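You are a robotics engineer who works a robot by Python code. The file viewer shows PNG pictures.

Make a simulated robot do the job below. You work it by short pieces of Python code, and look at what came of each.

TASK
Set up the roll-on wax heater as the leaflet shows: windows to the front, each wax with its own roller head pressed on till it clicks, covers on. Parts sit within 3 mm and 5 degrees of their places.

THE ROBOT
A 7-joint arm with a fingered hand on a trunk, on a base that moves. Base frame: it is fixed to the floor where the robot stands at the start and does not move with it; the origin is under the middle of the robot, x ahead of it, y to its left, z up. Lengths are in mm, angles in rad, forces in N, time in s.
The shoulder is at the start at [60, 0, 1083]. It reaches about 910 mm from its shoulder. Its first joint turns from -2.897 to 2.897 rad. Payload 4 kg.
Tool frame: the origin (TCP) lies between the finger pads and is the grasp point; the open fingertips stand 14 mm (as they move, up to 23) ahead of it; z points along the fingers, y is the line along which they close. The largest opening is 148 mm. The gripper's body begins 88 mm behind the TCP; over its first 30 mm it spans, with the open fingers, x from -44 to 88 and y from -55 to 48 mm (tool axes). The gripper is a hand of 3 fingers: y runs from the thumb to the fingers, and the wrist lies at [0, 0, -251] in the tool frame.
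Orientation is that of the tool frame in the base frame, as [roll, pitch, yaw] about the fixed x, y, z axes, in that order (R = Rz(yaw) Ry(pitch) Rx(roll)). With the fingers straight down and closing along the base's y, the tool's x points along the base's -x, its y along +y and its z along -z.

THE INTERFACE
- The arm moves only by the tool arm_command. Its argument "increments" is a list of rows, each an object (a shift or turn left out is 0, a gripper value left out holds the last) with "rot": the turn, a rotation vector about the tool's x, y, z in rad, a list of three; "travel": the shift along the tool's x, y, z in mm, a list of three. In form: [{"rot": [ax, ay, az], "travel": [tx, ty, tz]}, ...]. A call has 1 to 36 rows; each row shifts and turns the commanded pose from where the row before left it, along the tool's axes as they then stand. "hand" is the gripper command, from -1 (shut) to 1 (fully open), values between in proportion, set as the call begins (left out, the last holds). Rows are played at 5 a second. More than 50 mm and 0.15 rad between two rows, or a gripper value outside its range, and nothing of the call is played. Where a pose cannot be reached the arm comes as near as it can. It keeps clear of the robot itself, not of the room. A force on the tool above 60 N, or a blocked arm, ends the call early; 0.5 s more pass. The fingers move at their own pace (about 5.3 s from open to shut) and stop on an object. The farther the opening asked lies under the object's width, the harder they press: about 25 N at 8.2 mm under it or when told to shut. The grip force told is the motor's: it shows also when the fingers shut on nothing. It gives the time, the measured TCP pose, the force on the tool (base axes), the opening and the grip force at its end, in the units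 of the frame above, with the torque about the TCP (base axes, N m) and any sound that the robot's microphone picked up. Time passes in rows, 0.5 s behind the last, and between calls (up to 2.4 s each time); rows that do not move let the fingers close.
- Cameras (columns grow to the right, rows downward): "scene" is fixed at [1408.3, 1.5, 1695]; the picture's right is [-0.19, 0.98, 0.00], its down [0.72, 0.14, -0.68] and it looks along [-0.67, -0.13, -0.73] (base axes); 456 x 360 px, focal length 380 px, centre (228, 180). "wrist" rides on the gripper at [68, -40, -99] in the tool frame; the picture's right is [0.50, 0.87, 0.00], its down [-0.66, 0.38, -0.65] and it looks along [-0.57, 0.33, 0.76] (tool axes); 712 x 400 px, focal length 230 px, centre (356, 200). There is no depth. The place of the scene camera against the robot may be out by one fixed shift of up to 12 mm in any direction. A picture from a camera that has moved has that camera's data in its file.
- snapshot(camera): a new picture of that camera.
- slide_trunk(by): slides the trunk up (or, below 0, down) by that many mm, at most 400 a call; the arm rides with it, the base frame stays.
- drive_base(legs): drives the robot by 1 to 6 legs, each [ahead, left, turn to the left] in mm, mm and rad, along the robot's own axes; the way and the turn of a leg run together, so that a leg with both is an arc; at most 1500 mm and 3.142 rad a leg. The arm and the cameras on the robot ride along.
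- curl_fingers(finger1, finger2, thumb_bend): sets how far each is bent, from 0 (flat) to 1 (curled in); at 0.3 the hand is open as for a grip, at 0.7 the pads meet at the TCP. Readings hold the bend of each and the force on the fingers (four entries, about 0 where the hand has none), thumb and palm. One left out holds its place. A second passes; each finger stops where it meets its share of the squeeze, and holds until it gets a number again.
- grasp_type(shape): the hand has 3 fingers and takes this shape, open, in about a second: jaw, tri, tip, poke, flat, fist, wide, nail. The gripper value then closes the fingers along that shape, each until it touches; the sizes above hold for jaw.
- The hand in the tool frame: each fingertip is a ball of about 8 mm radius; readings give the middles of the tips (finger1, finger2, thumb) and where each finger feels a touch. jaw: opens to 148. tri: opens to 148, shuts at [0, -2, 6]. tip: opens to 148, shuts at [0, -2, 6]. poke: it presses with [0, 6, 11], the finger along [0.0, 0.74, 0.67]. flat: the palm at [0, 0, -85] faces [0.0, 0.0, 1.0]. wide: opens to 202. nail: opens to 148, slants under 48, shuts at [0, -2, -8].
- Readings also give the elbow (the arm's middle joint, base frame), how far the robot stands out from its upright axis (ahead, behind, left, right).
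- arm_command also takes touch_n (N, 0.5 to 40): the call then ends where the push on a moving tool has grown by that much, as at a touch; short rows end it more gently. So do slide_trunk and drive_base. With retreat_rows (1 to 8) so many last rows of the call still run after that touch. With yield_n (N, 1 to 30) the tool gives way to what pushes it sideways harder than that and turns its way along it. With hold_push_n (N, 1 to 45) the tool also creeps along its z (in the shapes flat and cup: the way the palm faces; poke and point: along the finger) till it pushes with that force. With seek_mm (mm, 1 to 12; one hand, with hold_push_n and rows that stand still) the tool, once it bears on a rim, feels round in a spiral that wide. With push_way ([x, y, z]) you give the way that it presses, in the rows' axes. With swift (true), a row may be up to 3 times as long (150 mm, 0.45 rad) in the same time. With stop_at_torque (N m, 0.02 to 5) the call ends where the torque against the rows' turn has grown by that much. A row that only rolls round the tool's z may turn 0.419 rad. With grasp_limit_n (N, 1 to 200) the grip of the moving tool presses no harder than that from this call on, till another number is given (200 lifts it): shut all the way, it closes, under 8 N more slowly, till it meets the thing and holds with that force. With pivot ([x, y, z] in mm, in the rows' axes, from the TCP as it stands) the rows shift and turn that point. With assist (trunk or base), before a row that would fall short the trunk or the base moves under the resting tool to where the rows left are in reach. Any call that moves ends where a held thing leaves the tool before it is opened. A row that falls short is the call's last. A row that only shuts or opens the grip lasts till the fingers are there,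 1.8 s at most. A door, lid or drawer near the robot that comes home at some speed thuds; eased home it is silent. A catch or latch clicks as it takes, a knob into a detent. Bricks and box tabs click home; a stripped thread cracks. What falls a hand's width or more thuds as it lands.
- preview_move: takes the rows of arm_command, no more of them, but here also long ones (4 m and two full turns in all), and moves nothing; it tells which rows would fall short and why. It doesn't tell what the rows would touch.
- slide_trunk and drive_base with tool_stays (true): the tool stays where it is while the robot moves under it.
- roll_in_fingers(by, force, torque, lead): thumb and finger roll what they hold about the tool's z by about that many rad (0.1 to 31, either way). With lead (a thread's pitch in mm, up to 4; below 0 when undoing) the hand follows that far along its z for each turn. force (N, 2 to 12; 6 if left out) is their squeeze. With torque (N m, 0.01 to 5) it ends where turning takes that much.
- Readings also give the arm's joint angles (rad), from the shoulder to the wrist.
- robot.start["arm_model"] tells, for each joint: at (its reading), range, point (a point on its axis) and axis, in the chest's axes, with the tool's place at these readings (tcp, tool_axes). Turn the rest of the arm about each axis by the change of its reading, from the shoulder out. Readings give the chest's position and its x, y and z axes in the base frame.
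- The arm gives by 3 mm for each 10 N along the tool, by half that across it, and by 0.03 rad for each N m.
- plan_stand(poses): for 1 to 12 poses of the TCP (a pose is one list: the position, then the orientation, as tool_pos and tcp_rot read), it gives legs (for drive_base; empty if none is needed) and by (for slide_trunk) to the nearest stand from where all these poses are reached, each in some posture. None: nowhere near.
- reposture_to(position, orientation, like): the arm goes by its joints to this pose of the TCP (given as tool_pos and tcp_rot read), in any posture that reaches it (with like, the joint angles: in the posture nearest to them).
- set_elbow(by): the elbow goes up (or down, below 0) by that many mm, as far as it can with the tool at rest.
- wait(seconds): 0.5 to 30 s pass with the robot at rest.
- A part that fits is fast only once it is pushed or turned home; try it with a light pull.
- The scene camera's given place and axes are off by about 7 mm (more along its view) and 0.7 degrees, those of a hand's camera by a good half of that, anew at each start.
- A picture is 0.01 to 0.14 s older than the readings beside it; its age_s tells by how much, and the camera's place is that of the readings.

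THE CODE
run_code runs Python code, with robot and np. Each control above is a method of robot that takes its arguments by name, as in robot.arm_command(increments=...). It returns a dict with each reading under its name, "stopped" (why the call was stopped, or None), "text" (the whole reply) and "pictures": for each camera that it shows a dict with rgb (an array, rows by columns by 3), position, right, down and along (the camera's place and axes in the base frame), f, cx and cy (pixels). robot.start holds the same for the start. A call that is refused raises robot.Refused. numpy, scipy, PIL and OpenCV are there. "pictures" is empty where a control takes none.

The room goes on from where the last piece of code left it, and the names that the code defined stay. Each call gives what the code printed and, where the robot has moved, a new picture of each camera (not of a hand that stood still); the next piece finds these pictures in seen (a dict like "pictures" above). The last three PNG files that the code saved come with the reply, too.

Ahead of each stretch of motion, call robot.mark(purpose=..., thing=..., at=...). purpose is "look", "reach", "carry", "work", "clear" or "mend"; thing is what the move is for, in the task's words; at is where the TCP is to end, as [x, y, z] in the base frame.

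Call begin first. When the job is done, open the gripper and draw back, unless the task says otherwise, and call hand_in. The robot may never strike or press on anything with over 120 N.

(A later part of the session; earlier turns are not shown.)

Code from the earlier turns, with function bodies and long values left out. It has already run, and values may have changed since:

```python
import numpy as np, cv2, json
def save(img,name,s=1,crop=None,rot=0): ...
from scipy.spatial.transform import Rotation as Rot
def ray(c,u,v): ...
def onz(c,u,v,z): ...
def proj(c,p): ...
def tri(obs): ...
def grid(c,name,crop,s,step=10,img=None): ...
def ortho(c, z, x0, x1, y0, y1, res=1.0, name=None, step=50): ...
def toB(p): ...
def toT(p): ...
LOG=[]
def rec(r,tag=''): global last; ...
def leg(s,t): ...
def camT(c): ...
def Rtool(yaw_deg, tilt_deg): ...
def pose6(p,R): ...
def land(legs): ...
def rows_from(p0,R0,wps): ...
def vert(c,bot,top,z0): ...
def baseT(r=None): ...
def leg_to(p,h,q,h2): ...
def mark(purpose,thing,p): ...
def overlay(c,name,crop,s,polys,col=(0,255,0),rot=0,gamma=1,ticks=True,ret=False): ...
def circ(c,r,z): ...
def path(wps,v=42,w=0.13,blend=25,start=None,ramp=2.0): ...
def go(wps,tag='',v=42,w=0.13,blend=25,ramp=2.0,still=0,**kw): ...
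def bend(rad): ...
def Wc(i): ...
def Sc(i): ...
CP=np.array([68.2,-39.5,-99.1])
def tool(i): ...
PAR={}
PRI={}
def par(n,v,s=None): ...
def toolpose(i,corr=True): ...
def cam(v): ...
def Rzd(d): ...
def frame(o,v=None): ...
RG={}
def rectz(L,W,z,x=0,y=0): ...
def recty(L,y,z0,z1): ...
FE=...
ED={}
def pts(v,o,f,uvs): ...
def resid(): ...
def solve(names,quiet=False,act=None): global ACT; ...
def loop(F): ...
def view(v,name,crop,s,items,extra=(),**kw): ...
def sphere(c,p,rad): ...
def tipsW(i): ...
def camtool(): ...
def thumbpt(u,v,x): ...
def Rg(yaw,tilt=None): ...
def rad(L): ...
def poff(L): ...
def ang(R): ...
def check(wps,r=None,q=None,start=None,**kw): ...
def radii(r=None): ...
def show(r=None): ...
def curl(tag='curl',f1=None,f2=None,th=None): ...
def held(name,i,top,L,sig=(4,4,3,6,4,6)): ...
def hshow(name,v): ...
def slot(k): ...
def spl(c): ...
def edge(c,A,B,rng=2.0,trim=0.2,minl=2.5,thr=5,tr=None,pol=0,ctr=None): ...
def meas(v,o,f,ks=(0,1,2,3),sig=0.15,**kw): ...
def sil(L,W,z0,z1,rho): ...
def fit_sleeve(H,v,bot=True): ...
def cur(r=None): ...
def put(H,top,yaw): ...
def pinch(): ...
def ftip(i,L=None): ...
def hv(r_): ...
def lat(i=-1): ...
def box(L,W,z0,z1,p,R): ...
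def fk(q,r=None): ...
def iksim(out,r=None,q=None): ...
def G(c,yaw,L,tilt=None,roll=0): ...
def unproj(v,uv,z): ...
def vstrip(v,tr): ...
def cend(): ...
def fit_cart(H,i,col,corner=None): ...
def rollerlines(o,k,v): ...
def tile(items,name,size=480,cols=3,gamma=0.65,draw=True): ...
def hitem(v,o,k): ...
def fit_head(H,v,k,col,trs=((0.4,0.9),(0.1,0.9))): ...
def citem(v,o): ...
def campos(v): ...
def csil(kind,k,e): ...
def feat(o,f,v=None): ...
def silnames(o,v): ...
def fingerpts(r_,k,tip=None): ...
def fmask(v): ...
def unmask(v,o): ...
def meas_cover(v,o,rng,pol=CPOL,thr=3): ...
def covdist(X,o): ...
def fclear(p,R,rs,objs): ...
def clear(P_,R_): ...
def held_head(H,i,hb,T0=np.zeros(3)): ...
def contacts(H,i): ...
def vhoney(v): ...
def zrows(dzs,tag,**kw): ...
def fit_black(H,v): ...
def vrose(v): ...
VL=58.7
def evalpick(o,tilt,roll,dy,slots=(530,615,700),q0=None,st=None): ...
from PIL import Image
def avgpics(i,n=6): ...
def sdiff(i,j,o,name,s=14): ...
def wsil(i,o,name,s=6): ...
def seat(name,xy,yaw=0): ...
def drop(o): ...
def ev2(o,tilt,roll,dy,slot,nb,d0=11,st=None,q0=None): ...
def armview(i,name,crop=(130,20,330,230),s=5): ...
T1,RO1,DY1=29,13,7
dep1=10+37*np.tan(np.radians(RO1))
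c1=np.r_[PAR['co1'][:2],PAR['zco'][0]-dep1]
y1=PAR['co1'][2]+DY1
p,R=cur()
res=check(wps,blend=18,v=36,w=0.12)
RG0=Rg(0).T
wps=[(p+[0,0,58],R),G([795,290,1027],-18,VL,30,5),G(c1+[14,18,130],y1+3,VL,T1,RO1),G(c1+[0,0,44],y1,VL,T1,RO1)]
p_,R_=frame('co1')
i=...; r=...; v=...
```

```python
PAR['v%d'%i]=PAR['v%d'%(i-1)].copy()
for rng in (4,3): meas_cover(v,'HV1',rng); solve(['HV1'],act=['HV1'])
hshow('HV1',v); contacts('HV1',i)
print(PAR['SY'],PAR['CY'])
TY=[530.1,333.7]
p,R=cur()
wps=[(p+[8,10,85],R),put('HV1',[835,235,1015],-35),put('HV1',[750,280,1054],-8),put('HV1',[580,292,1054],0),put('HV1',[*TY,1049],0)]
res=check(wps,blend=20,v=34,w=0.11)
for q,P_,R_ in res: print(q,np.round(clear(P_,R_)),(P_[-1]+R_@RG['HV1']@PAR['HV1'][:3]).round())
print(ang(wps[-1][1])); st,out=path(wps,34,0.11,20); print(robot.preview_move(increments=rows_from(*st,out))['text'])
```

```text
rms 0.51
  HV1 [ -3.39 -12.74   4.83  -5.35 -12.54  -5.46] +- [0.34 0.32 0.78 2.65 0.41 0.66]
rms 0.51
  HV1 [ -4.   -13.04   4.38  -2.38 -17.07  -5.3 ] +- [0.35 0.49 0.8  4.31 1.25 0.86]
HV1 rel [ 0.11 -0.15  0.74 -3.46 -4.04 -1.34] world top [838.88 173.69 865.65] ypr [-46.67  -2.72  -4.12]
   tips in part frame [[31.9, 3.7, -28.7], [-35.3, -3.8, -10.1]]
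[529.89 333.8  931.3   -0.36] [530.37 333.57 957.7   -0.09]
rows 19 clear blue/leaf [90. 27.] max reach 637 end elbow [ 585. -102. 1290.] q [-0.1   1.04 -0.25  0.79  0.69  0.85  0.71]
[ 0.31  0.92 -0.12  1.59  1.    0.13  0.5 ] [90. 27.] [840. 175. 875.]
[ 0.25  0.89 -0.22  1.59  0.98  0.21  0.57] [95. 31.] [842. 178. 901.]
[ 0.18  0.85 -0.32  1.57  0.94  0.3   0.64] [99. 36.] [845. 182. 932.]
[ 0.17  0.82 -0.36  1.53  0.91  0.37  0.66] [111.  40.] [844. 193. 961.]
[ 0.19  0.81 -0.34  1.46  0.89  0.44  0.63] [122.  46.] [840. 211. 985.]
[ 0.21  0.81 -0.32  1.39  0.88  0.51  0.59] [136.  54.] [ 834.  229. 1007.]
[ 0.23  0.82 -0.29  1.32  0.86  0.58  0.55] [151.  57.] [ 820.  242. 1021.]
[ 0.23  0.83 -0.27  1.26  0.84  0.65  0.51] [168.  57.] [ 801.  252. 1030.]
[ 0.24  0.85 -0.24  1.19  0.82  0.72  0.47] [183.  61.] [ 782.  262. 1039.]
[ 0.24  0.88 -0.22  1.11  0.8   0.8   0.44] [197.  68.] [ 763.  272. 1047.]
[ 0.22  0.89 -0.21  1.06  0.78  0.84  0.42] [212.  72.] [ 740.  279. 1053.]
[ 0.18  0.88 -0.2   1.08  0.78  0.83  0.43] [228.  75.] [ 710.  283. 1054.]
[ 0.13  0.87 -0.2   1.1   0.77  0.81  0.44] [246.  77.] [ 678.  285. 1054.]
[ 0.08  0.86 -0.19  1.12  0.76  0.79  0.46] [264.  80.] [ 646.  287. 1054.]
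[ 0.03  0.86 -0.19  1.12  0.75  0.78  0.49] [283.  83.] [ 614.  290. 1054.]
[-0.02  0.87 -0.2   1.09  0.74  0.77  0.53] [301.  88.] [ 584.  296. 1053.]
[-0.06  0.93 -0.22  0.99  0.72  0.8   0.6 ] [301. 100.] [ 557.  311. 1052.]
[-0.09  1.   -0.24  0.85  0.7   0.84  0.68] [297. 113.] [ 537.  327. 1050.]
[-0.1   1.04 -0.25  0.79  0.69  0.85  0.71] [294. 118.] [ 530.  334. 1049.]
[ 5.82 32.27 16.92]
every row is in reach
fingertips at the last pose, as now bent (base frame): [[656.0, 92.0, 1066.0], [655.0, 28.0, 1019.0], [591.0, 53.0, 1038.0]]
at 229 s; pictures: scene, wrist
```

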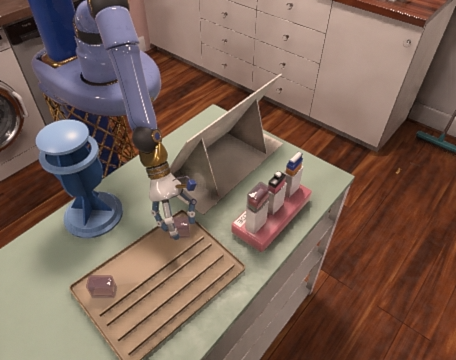

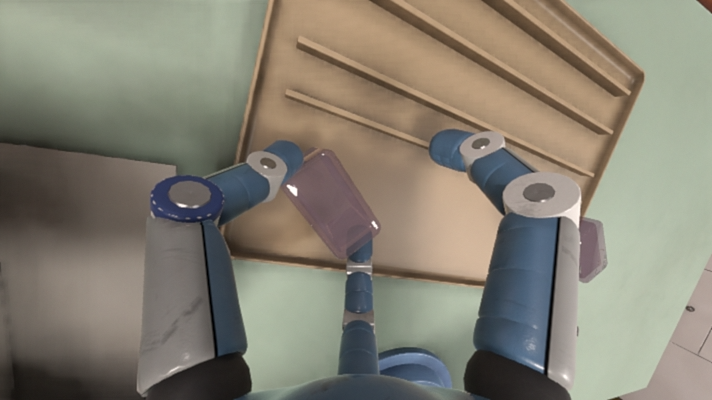

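```python
for key in [k for k in ED if k[1]=='HV1' and k[2][2]!='t']: ED.pop(key)
PAR['HV1']=PRI['HV1'][0].copy(); PRI['HV1'][1][:]=[1,3,1,1.5,1,5]
solve(['HV1'],act=['HV1']); hshow('HV1',v); contacts('HV1',i)
wps=[(p+[8,10,85],R),put('HV1',[835,235,1015],-35),put('HV1',[750,280,1054],-8),put('HV1',[580,292,1054],0),put('HV1',[*TY,1050],0)]
res=check(wps,blend=20,v=34,w=0.11); print(ang(wps[-1][1]))
mark('carry','cover',put('HV1',[*TY,989.5],0)[0])
r=go(wps,'cover above honey',blend=20,v=34,w=0.11,ramp=2.5); lat()
i=len(LOG)-1; v='w%d'%i
vhoney(v); hshow('HV1',v)
view(v,'t.png',(150,60,450,300),4,[('heat','strip'),('SY','out'),('SR','out')]); wsil(i,'HV1','t2.png'); sdiff(i,93,'HV1','t3.png')
```

```text
rms 0.52
  HV1 [ -4.19 -13.4    3.95   1.09 -13.02  -4.76] +- [0.98 0.22 0.63 1.5  0.97 0.6 ]
HV1 rel [-0.08 -0.51  0.31  0.01  0.01 -0.81] world top [838.43 173.61 865.28] ypr [-46.63   0.6    0.07]
   tips in part frame [[34.2, 2.4, -26.1], [-34.2, -4.0, -12.0]]
rows 19 clear blue/leaf [90. 27.] max reach 651 end elbow [ 578.  -93. 1267.] q [-0.13  1.11 -0.35  0.62  0.64  0.99  0.83]
[ 4.72 28.45 13.05]
#94 stop: None pinch [ 528.55  329.75 1028.8 ] ang [ 4.76 28.22 13.02] F [-0.92  0.64 -1.2 ] M [-0.03 -0.01  0.  ] elbow [ 577.  -94. 1269.] chest z 1149.0 clear [292. 126.]
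   r,z [[52.0, 6.1], [42.0, 6.1], [39.9, 5.8]] ff [0.0, 11.7, 0.0, 0.0, 11.5, 0.1] grip 11.8 q [-0.131, 1.11, -0.34, 0.625, 0.635, 0.995, 0.829]
    {'touch': [None, [-33.8, 16.7, 8.5], [-2.7, -36.1, 1.5]]}
   lateral [ 0.7 -1.2 -0.1] f2 [36.95  1.41  0.67] th [-34.5    1.24   0.92]
rms 0.44
  v94 [-0.    0.18 -0.03  0.11  0.01  0.04] +- [0.4  0.22 0.4  0.67 0.7  0.69]
HV1 rel [-0.08 -0.51  0.31  0.01  0.01 -0.81] world top [ 528.65  332.77 1048.83] ypr [ 0.09 -0.22 -0.04]
at 234 s; pictures: scene, wrist, t.png, t2.png, t3.png
```

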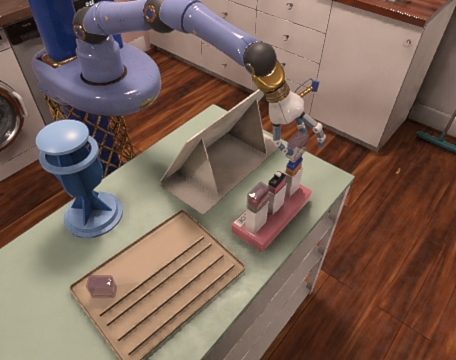

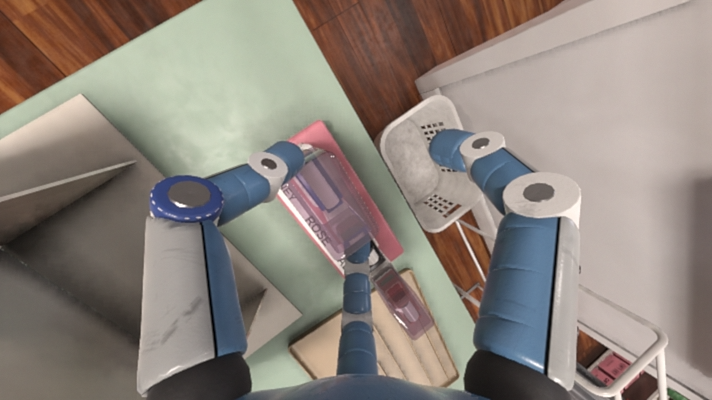

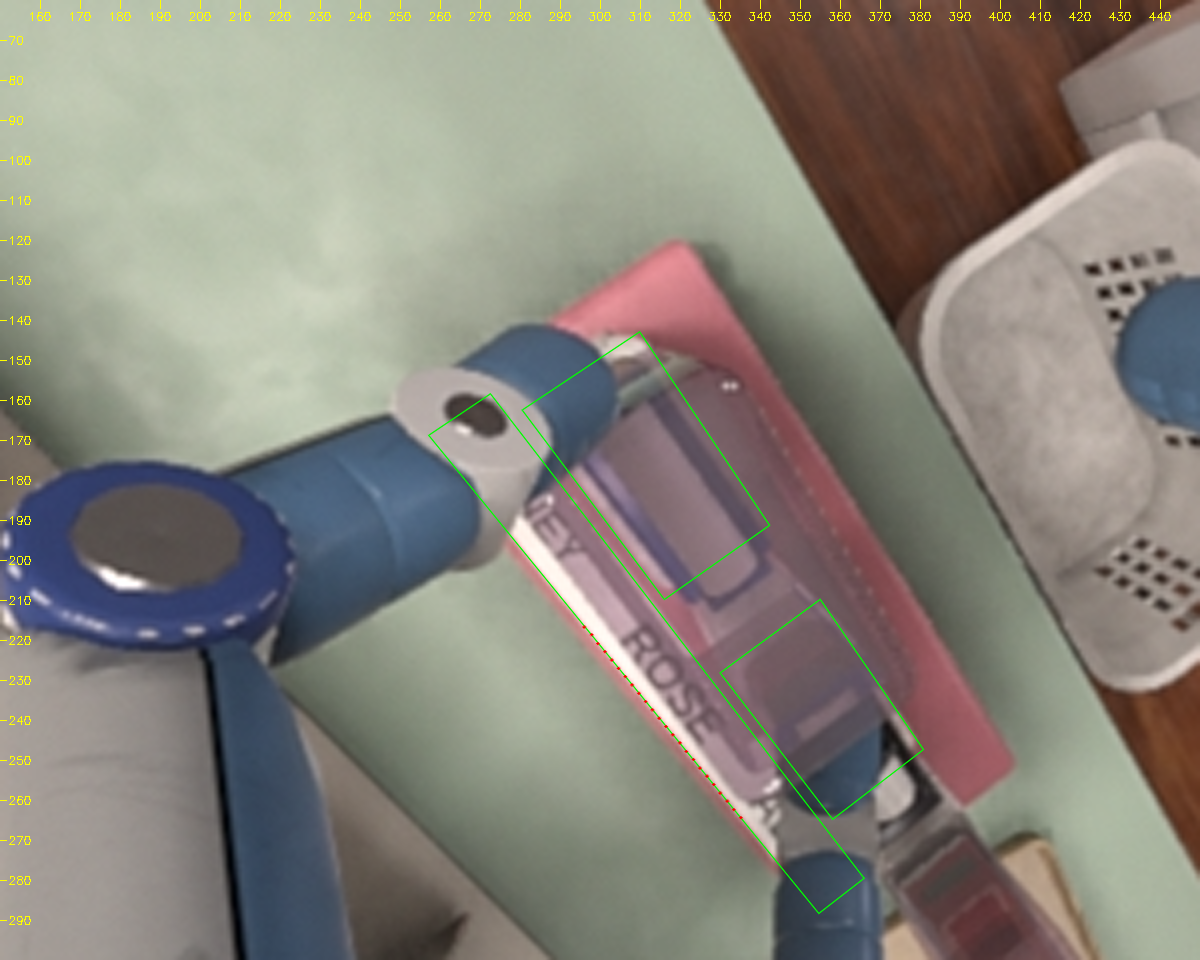

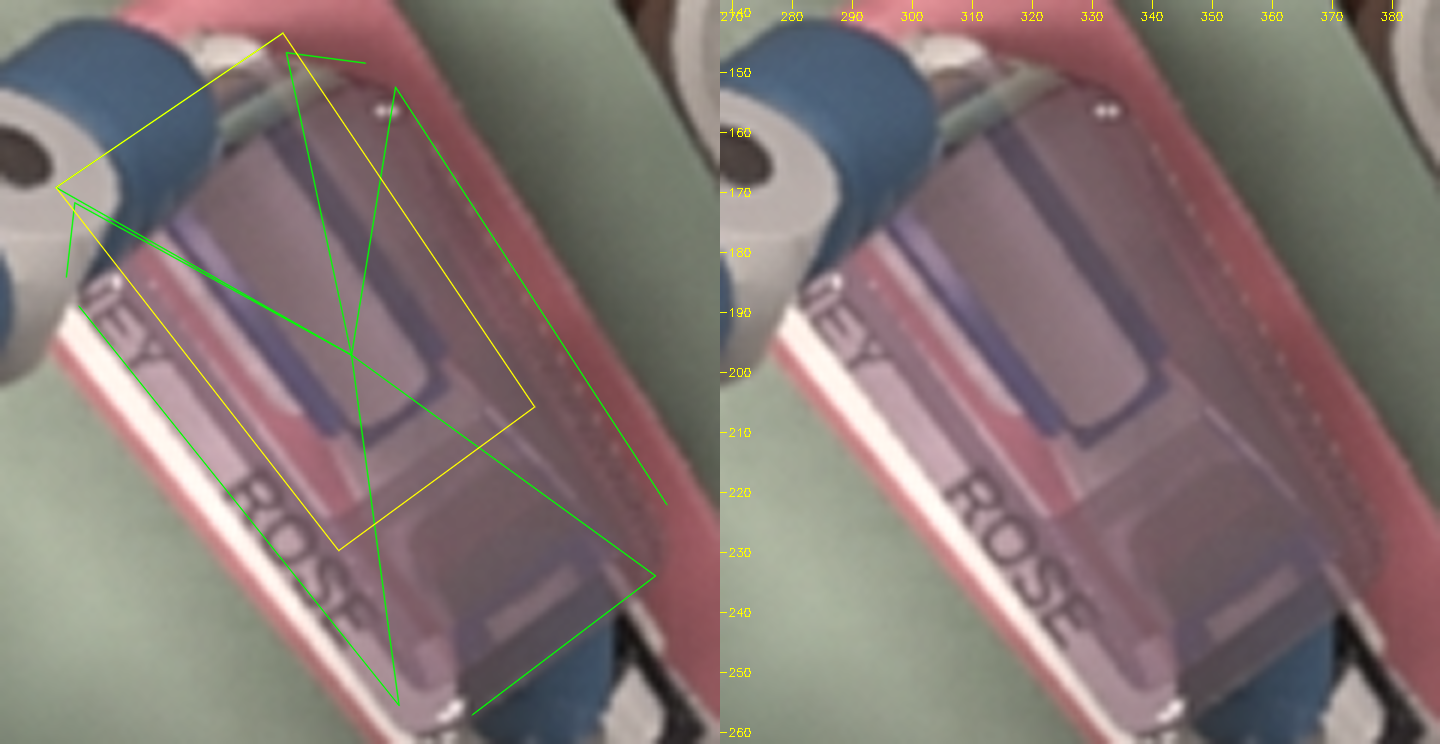

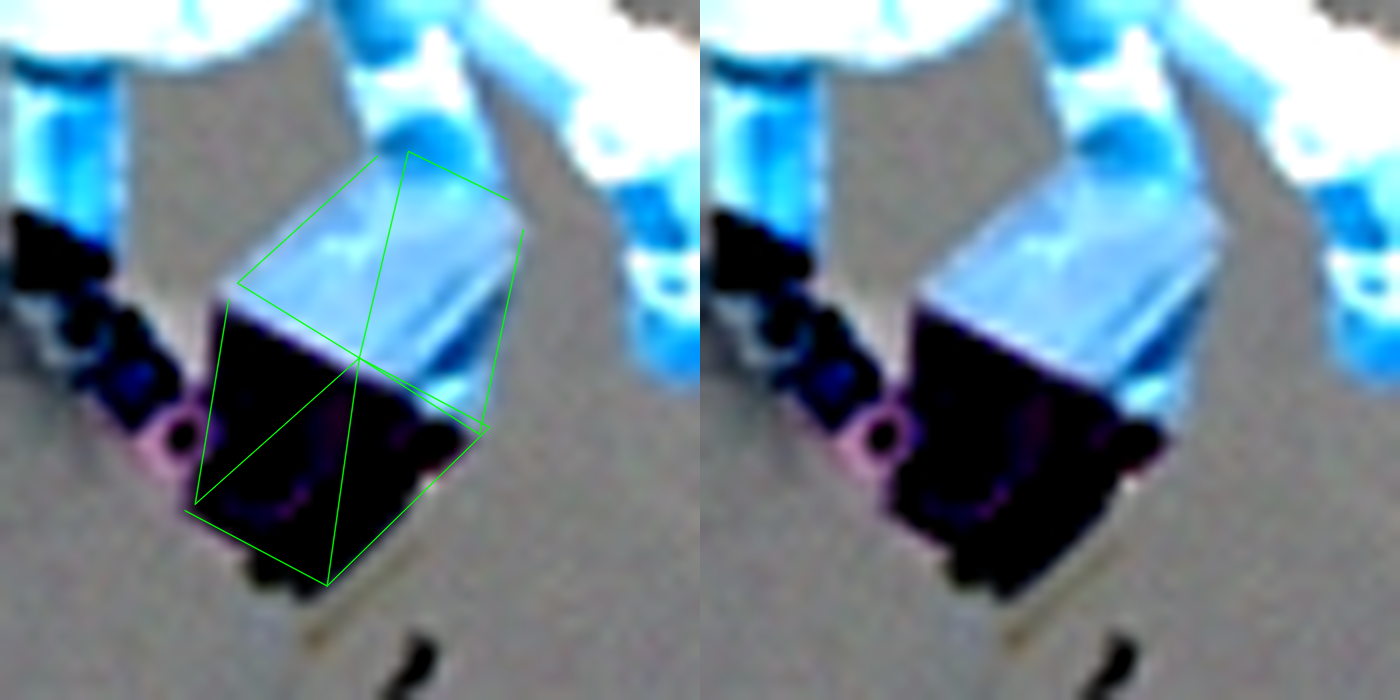

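```python
def rectify(v,o,z,xr=(-45,45),yr=(-25,25),s=12):
    p,R=frame(o,v); c=cam(v); xs=np.arange(xr[0],xr[1],1/s); ys=np.arange(yr[1],yr[0],-1/s); X,Y=np.meshgrid(xs,ys)
    uv=proj(c,(np.stack([X,Y,X*0+z],-1).reshape(-1,3))@R.T+p).reshape(X.shape+(2,)).astype(np.float32)-.5
    im=cv2.remap(c['rgb'],uv[...,0],uv[...,1],cv2.INTER_CUBIC).astype(float)
    m=np.median(im[200:400,300:800]); im=np.clip(128+(im/m-1)*380,0,255).astype(np.uint8).copy()
    for x in range(xr[0],xr[1],5):
        u=int((x-xr[0])*s); cv2.line(im,(u,0),(u,10),(255,255,0),1); cv2.putText(im,str(x),(u-10,24),0,0.4,(255,255,0),1)
    L,W=PAR['Vd'][:2]
    for sx in (-1,1):
        for sy in (-1,1):
            u=int((sx*L/2-xr[0])*s); w=int((yr[1]-sy*W/2)*s); cv2.line(im,(u,w),(u-sx*50,w),(0,255,0),1); cv2.line(im,(u,w),(u,w+sy*50),(0,255,0),1)
    cv2.putText(im,v+' '+o,(5,im.shape[0]-8),0,0.6,(255,255,0),1)
    return im
Image.fromarray(np.concatenate([rectify('w92','co1',-58.7,yr=(-20,20)),rectify('w93','HV1',-58.7,yr=(-20,20)),rectify('w94','HV1',-58.7,yr=(-20,20))],0)).save('t.png')
Image.fromarray(np.concatenate([rectify('w92','co1',-3,yr=(-20,20)),rectify('w93','HV1',-3,yr=(-20,20)),rectify('w94','HV1',-3,yr=(-20,20))],0)).save('t2.png')
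contacts('HV1',94)
```

```text
tips in part frame [[35.8, 1.6, -27.8], [-33.5, -4.3, -11.4]]
at 234 s; pictures: t.png, t2.png
```

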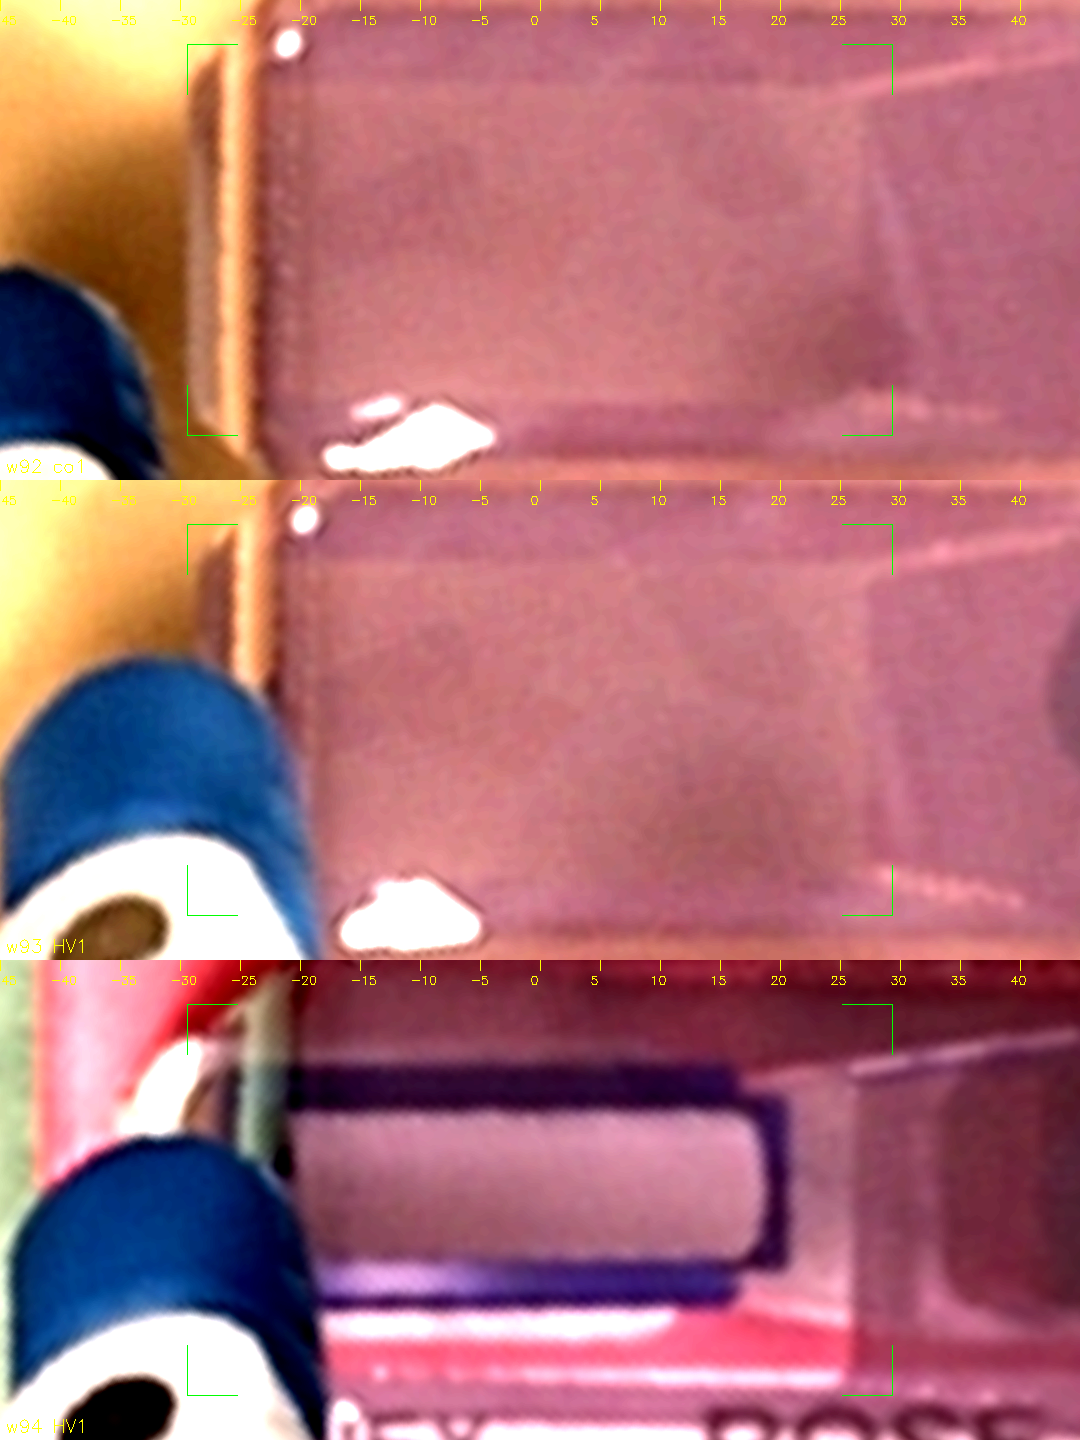

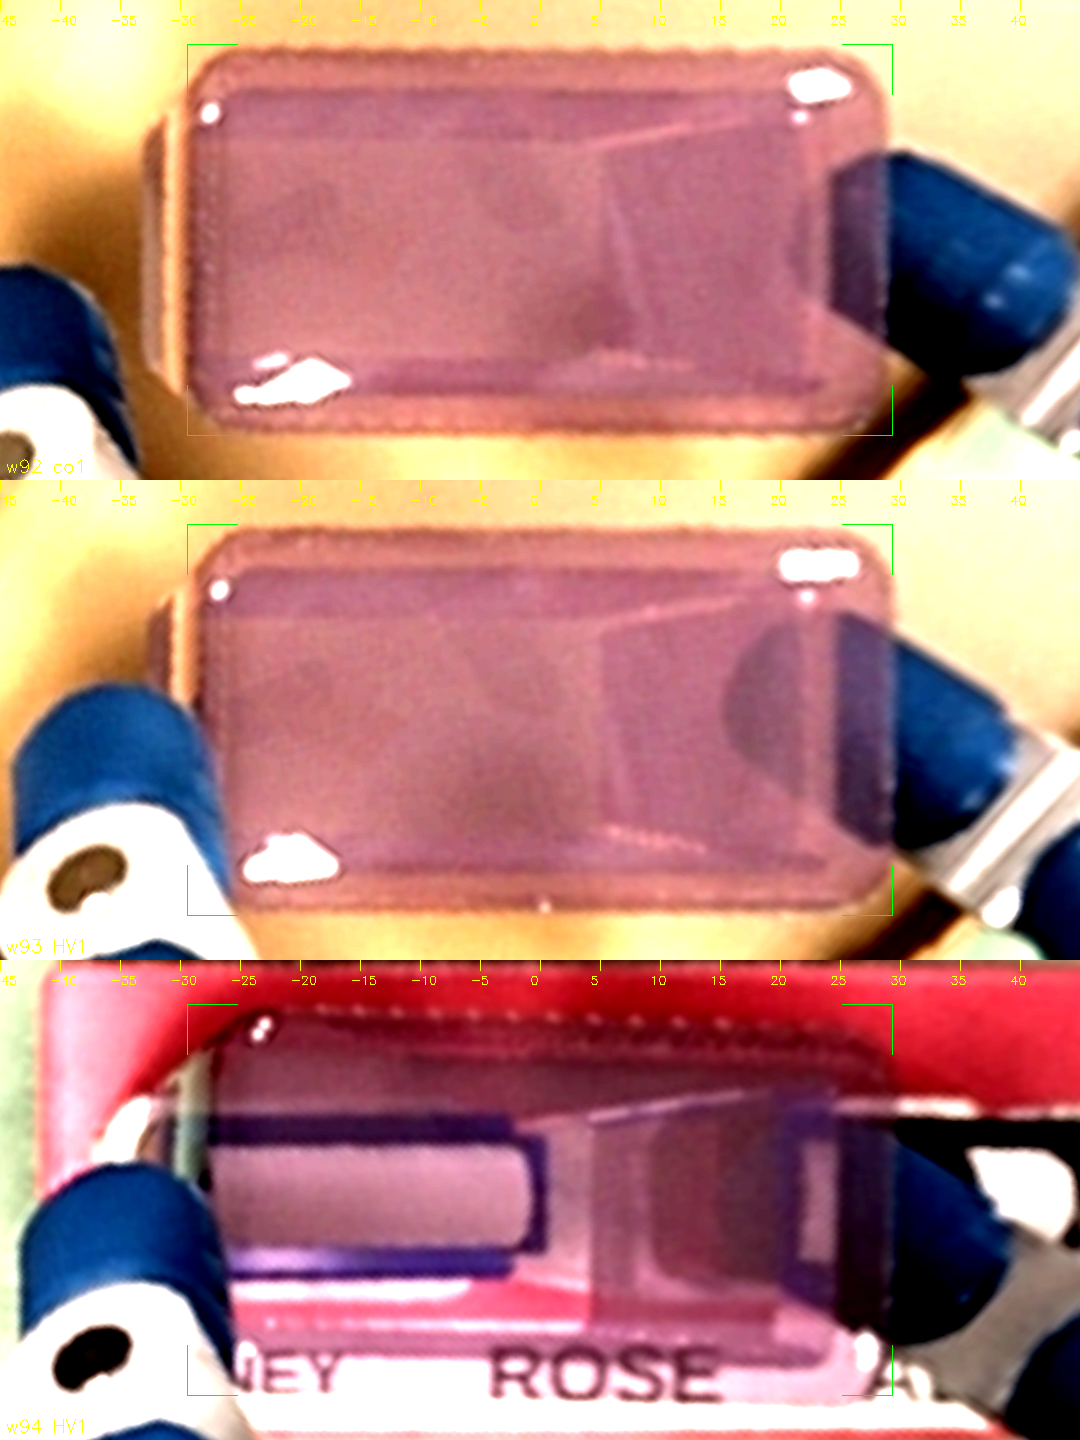

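```python
def hadj(H,d,ang_):
    q=PAR[H]; Rh=cv2.Rodrigues(np.radians(q[3:]))[0]; q[:3]+=Rh@np.array(d,float); q[3:]=np.degrees(Rot.from_matrix(Rh@cv2.Rodrigues(np.radians(np.array(ang_,float)))[0]).as_rotvec())
hadj('HV1',[1.5,-0.8,-1.9],[0,1.2,-1.2]); par('HV1',PAR['HV1'],[0.5,1,1,0.5,0.5,2]); drop('HV1')
meas(v,'HV1','cst0',(0,),rng=3,pol=-1,thr=3,sig=0.25,trim=0.15); meas(v,'HV1','cst2',(0,),rng=2,pol=(-1,0,0),thr=3,sig=0.25,trim=0.15)
solve(['HV1'],act=['HV1']); hshow('HV1',v); contacts('HV1',94)
print([k for k in FE]); print([ (j,LOG[j]['tag']) for j in range(60,82)])
def rect2(v,o,z,xr=(-45,45),yr=(-20,20),s=12):
    p,R=frame(o,v); c=cam(v); xs=np.arange(xr[0],xr[1],1/s); ys=np.arange(yr[1],yr[0],-1/s); X,Y=np.meshgrid(xs,ys)
    uv=proj(c,(np.stack([X,Y,X*0+z],-1).reshape(-1,3))@R.T+p).reshape(X.shape+(2,)).astype(np.float32)-.5
    im=np.clip(cv2.remap(c['rgb'],uv[...,0],uv[...,1],cv2.INTER_CUBIC)*1.3,0,255).astype(np.uint8).copy()
    for x in range(xr[0],xr[1],5):
        u=int((x-xr[0])*s); cv2.line(im,(u,0),(u,10),(255,255,0),1); cv2.putText(im,str(x),(u-10,24),0,0.4,(255,255,0),1)
        for y in range(yr[0],yr[1],5): cv2.circle(im,(u,int((yr[1]-y)*s)),1,(0,255,0),-1)
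    cv2.putText(im,v+' '+o,(5,im.shape[0]-8),0,0.6,(255,255,0),1)
    return im
Image.fromarray(np.concatenate([rect2('w94','VY',-11),rect2('w80','VY',-11),rect2('w79','VY',-11)],0)).save('t.png'); print(campos('w94'),campos('w80'),campos('w79'))
sdiff(i,93,'HV1','t3.png')
```

```text
rms 0.53
  HV1 [ -2.4  -14.45   2.9    1.27 -11.79  -6.35] +- [0.5  0.14 0.62 0.5  0.5  0.57]
HV1 rel [-0.03 -0.15  0.49  0.    0.01 -0.41] world top [ 530.25  331.83 1047.42] ypr [-1.52 -0.28  1.16]
   tips in part frame [[34.7, 3.5, -25.6], [-34.8, -4.3, -10.7]]
['out', 'inn', 'win', 'p0', 'p1', 'p2', 'strip', 'labf', 'labb', 'neck', 'sho', 'leaf', 'tab', 'bot', 'end', 'iend', 'innr', 'outr', 'botr', 'cbot', 'cend', 'nbase', 'btop', 'bbot', 'rs0', 're0', 'rs1', 're1', 'rs2', 're2', 'vtop', 'vbot']
[(60, 'open'), (61, 'up'), (62, 'drive5'), (63, 'preB'), (64, 'down'), (65, 'grip'), (66, 'lift'), (67, 'drive6'), (68, 'hover'), (69, 'seat'), (70, 'seat2'), (71, 'pull'), (72, 'open'), (73, 'up'), (74, 'preK'), (75, 'down'), (76, 'half'), (77, 'level'), (78, 'grip'), (79, 'hover'), (80, 'seat'), (81, 'pull')]
[ 486.9   331.59 1162.71] [ 542.29  341.3  1090.64] [ 543.92  339.83 1111.44]
at 234 s; pictures: t.png, t3.png
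```

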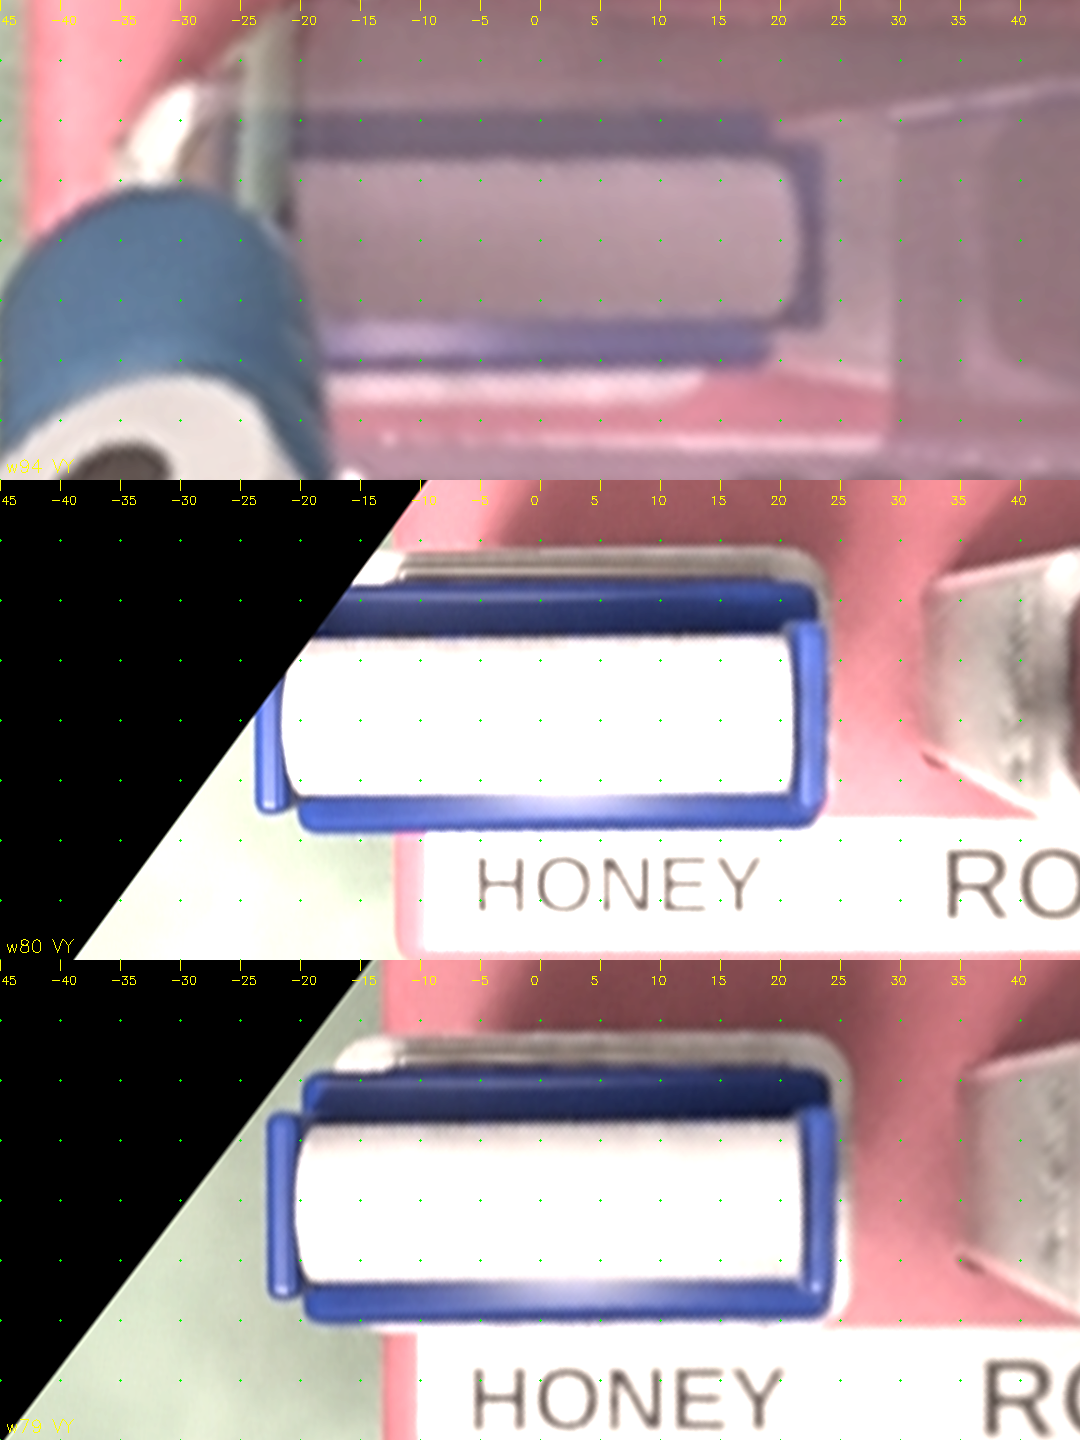

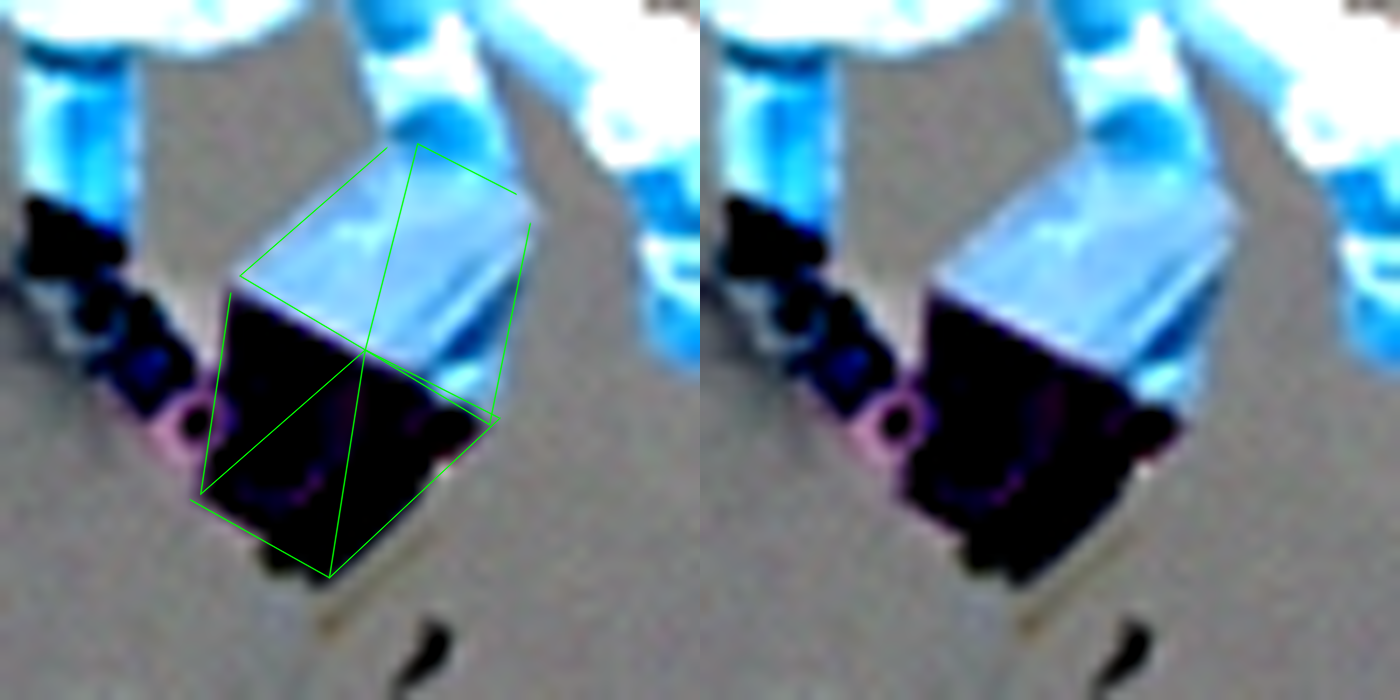

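```python
wps=[put('HV1',[*TY,1045],0),put('HV1',[*TY,1026],0)]
check(wps,v=3,w=0.01,blend=1)
r=go(wps,'cover over roller',v=3,w=0.01,blend=1,touch_n=3); lat()
i=len(LOG)-1; v='w%d'%i
meas(v,'heat','strip',(0,),rng=3,tr=(0.4,0.8)); solve(['v%d'%i],act=['heat']); hshow('HV1',v)
Image.fromarray(np.concatenate([rect2(v,'VY',-11),rect2(v,'HV1',-58.7),rect2(v,'HV1',-3)],0)).save('t.png'); sdiff(i,93,'HV1','t3.png')
```

```text
rows 12 clear blue/leaf [289. 118.] max reach 653 end elbow [ 576.  -90. 1258.] q [-0.13  1.14 -0.33  0.63  0.63  0.96  0.79]
#95 stop: None pinch [ 527.52  331.89 1009.52] ang [ 6.28 28.49 12.18] F [-0.27  0.08  0.8 ] M [ 0.03  0.03 -0.01] elbow [ 577.  -89. 1257.] chest z 1149.0 clear [289. 119.]
   r,z [[52.0, 6.1], [42.0, 6.1], [39.9, 5.8]] ff [0.0, 11.6, 0.1, 0.0, 11.5, 0.1] grip 11.5 q [-0.131, 1.136, -0.326, 0.632, 0.634, 0.96, 0.789]
    {'touch': [None, [-34.1, 17.4, 8.3], [-4.1, -35.8, 2.4]]}
   lateral [ 0.7 -1.2 -0.1] f2 [36.95  1.41  0.67] th [-34.5    1.24   0.92]
rms 0.37
  v95 [-0.    0.94 -0.15  0.54  0.04  0.25] +- [0.4  0.21 0.4  0.67 0.7  0.69]
HV1 rel [-0.03 -0.15  0.49  0.    0.01 -0.41] world top [ 528.91  334.65 1028.04] ypr [-0.04  0.11  0.35]
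at 236 s; pictures: scene, wrist, t.png, t3.png
```

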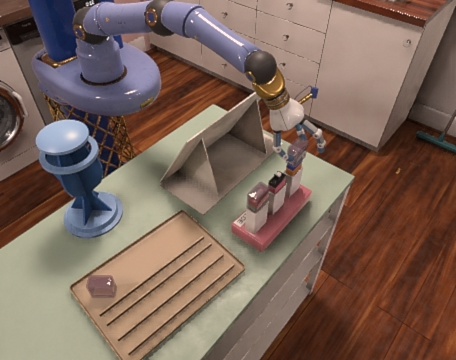

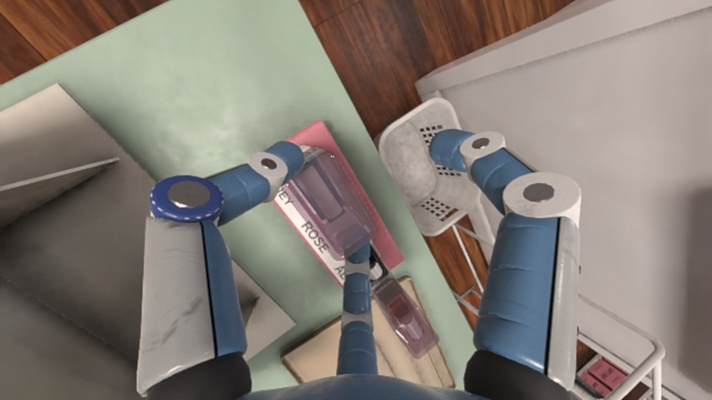

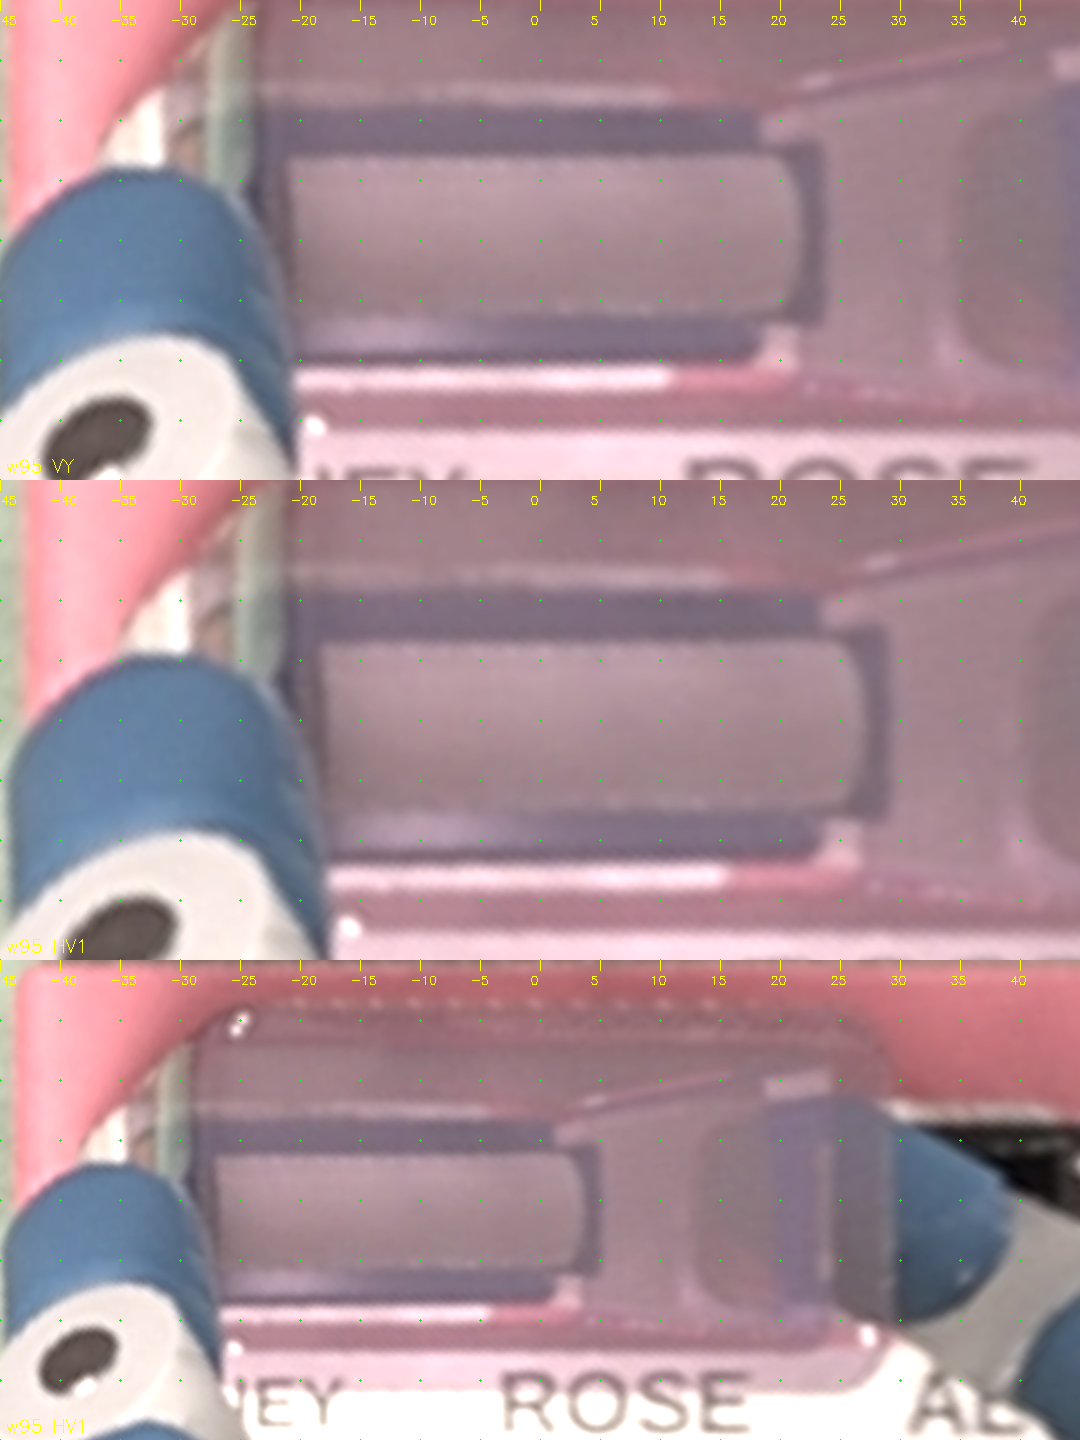

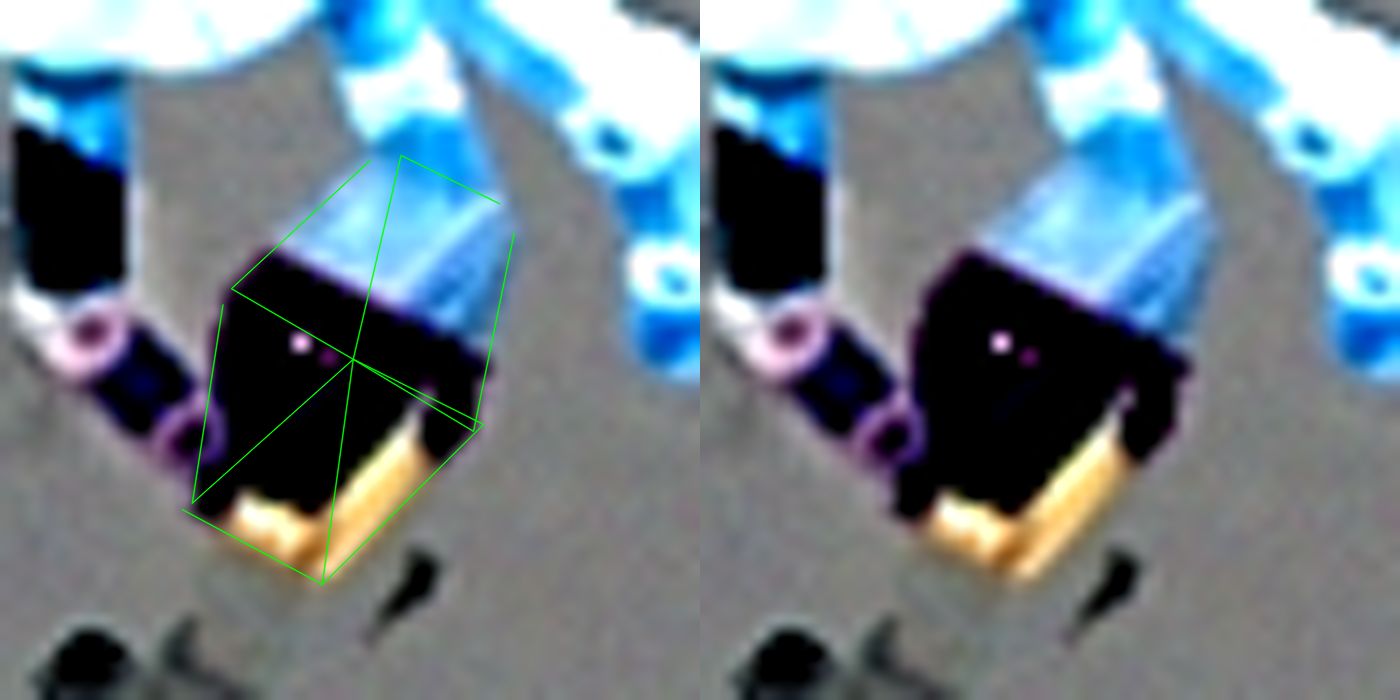

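```python
wps=[put('HV1',[530.4,333.9,1024],0),put('HV1',[530.2,333.9,985],0)]
r=go(wps,'cover down',v=2.5,w=0.01,blend=1,touch_n=4); lat()
i=len(LOG)-1; v='w%d'%i
meas(v,'heat','strip',(0,),rng=3,tr=(0.4,0.8)); solve(['v%d'%i],act=['heat']); hshow('HV1',v)
Image.fromarray(np.concatenate([rect2(v,'VY',-11),rect2(v,'VY',-3)],0)).save('t.png'); sdiff(i,93,'VY','t3.png'); print(tipsW(i))
```

```text
#96 stop: stopped in row 20: the force on the tool changed by as much as was asked; the commanded pose now lies on the row's line, as far along as the tool got pinch [530.98 332.45 970.33] ang [ 6.21 28.33 11.46] F [-0.33  0.39  0.5 ] M [-0.04 -0.02 -0.05] elbow [ 573.  -87. 1247.] chest z 1149.0 clear [287. 102.]
   r,z [[52.0, 6.1], [41.5, 5.7], [39.9, 5.8]] ff [0.1, 12.2, 0.0, 0.0, 12.5, 0.2] grip 12.8 q [-0.133, 1.169, -0.311, 0.682, 0.637, 0.881, 0.752]
    {'touch': [None, [-32.4, 16.7, 6.5], [-3.4, -37.1, 2.5]], 'stopped in row 20': "the force on the tool changed by as much as was asked; the commanded pose now lies on the row's line, as far along as the tool got"}
   lateral [ 0.7 -0.2 -0.1] f2 [36.    0.74  0.75] th [-34.5    1.24   0.92]
rms 0.36
  v96 [-0.    0.27 -0.05  0.13  0.02  0.09] +- [0.4  0.2  0.39 0.68 0.7  0.69]
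HV1 rel [-0.03 -0.15  0.49  0.    0.01 -0.41] world top [532.12 334.57 988.97] ypr [-0.08  0.   -0.39]
[[ 531.5   397.97 1004.28]
 [ 566.12  337.3   963.85]
 [ 497.4   330.32  978.01]]
at 241 s; pictures: scene, wrist, t.png, t3.png
```

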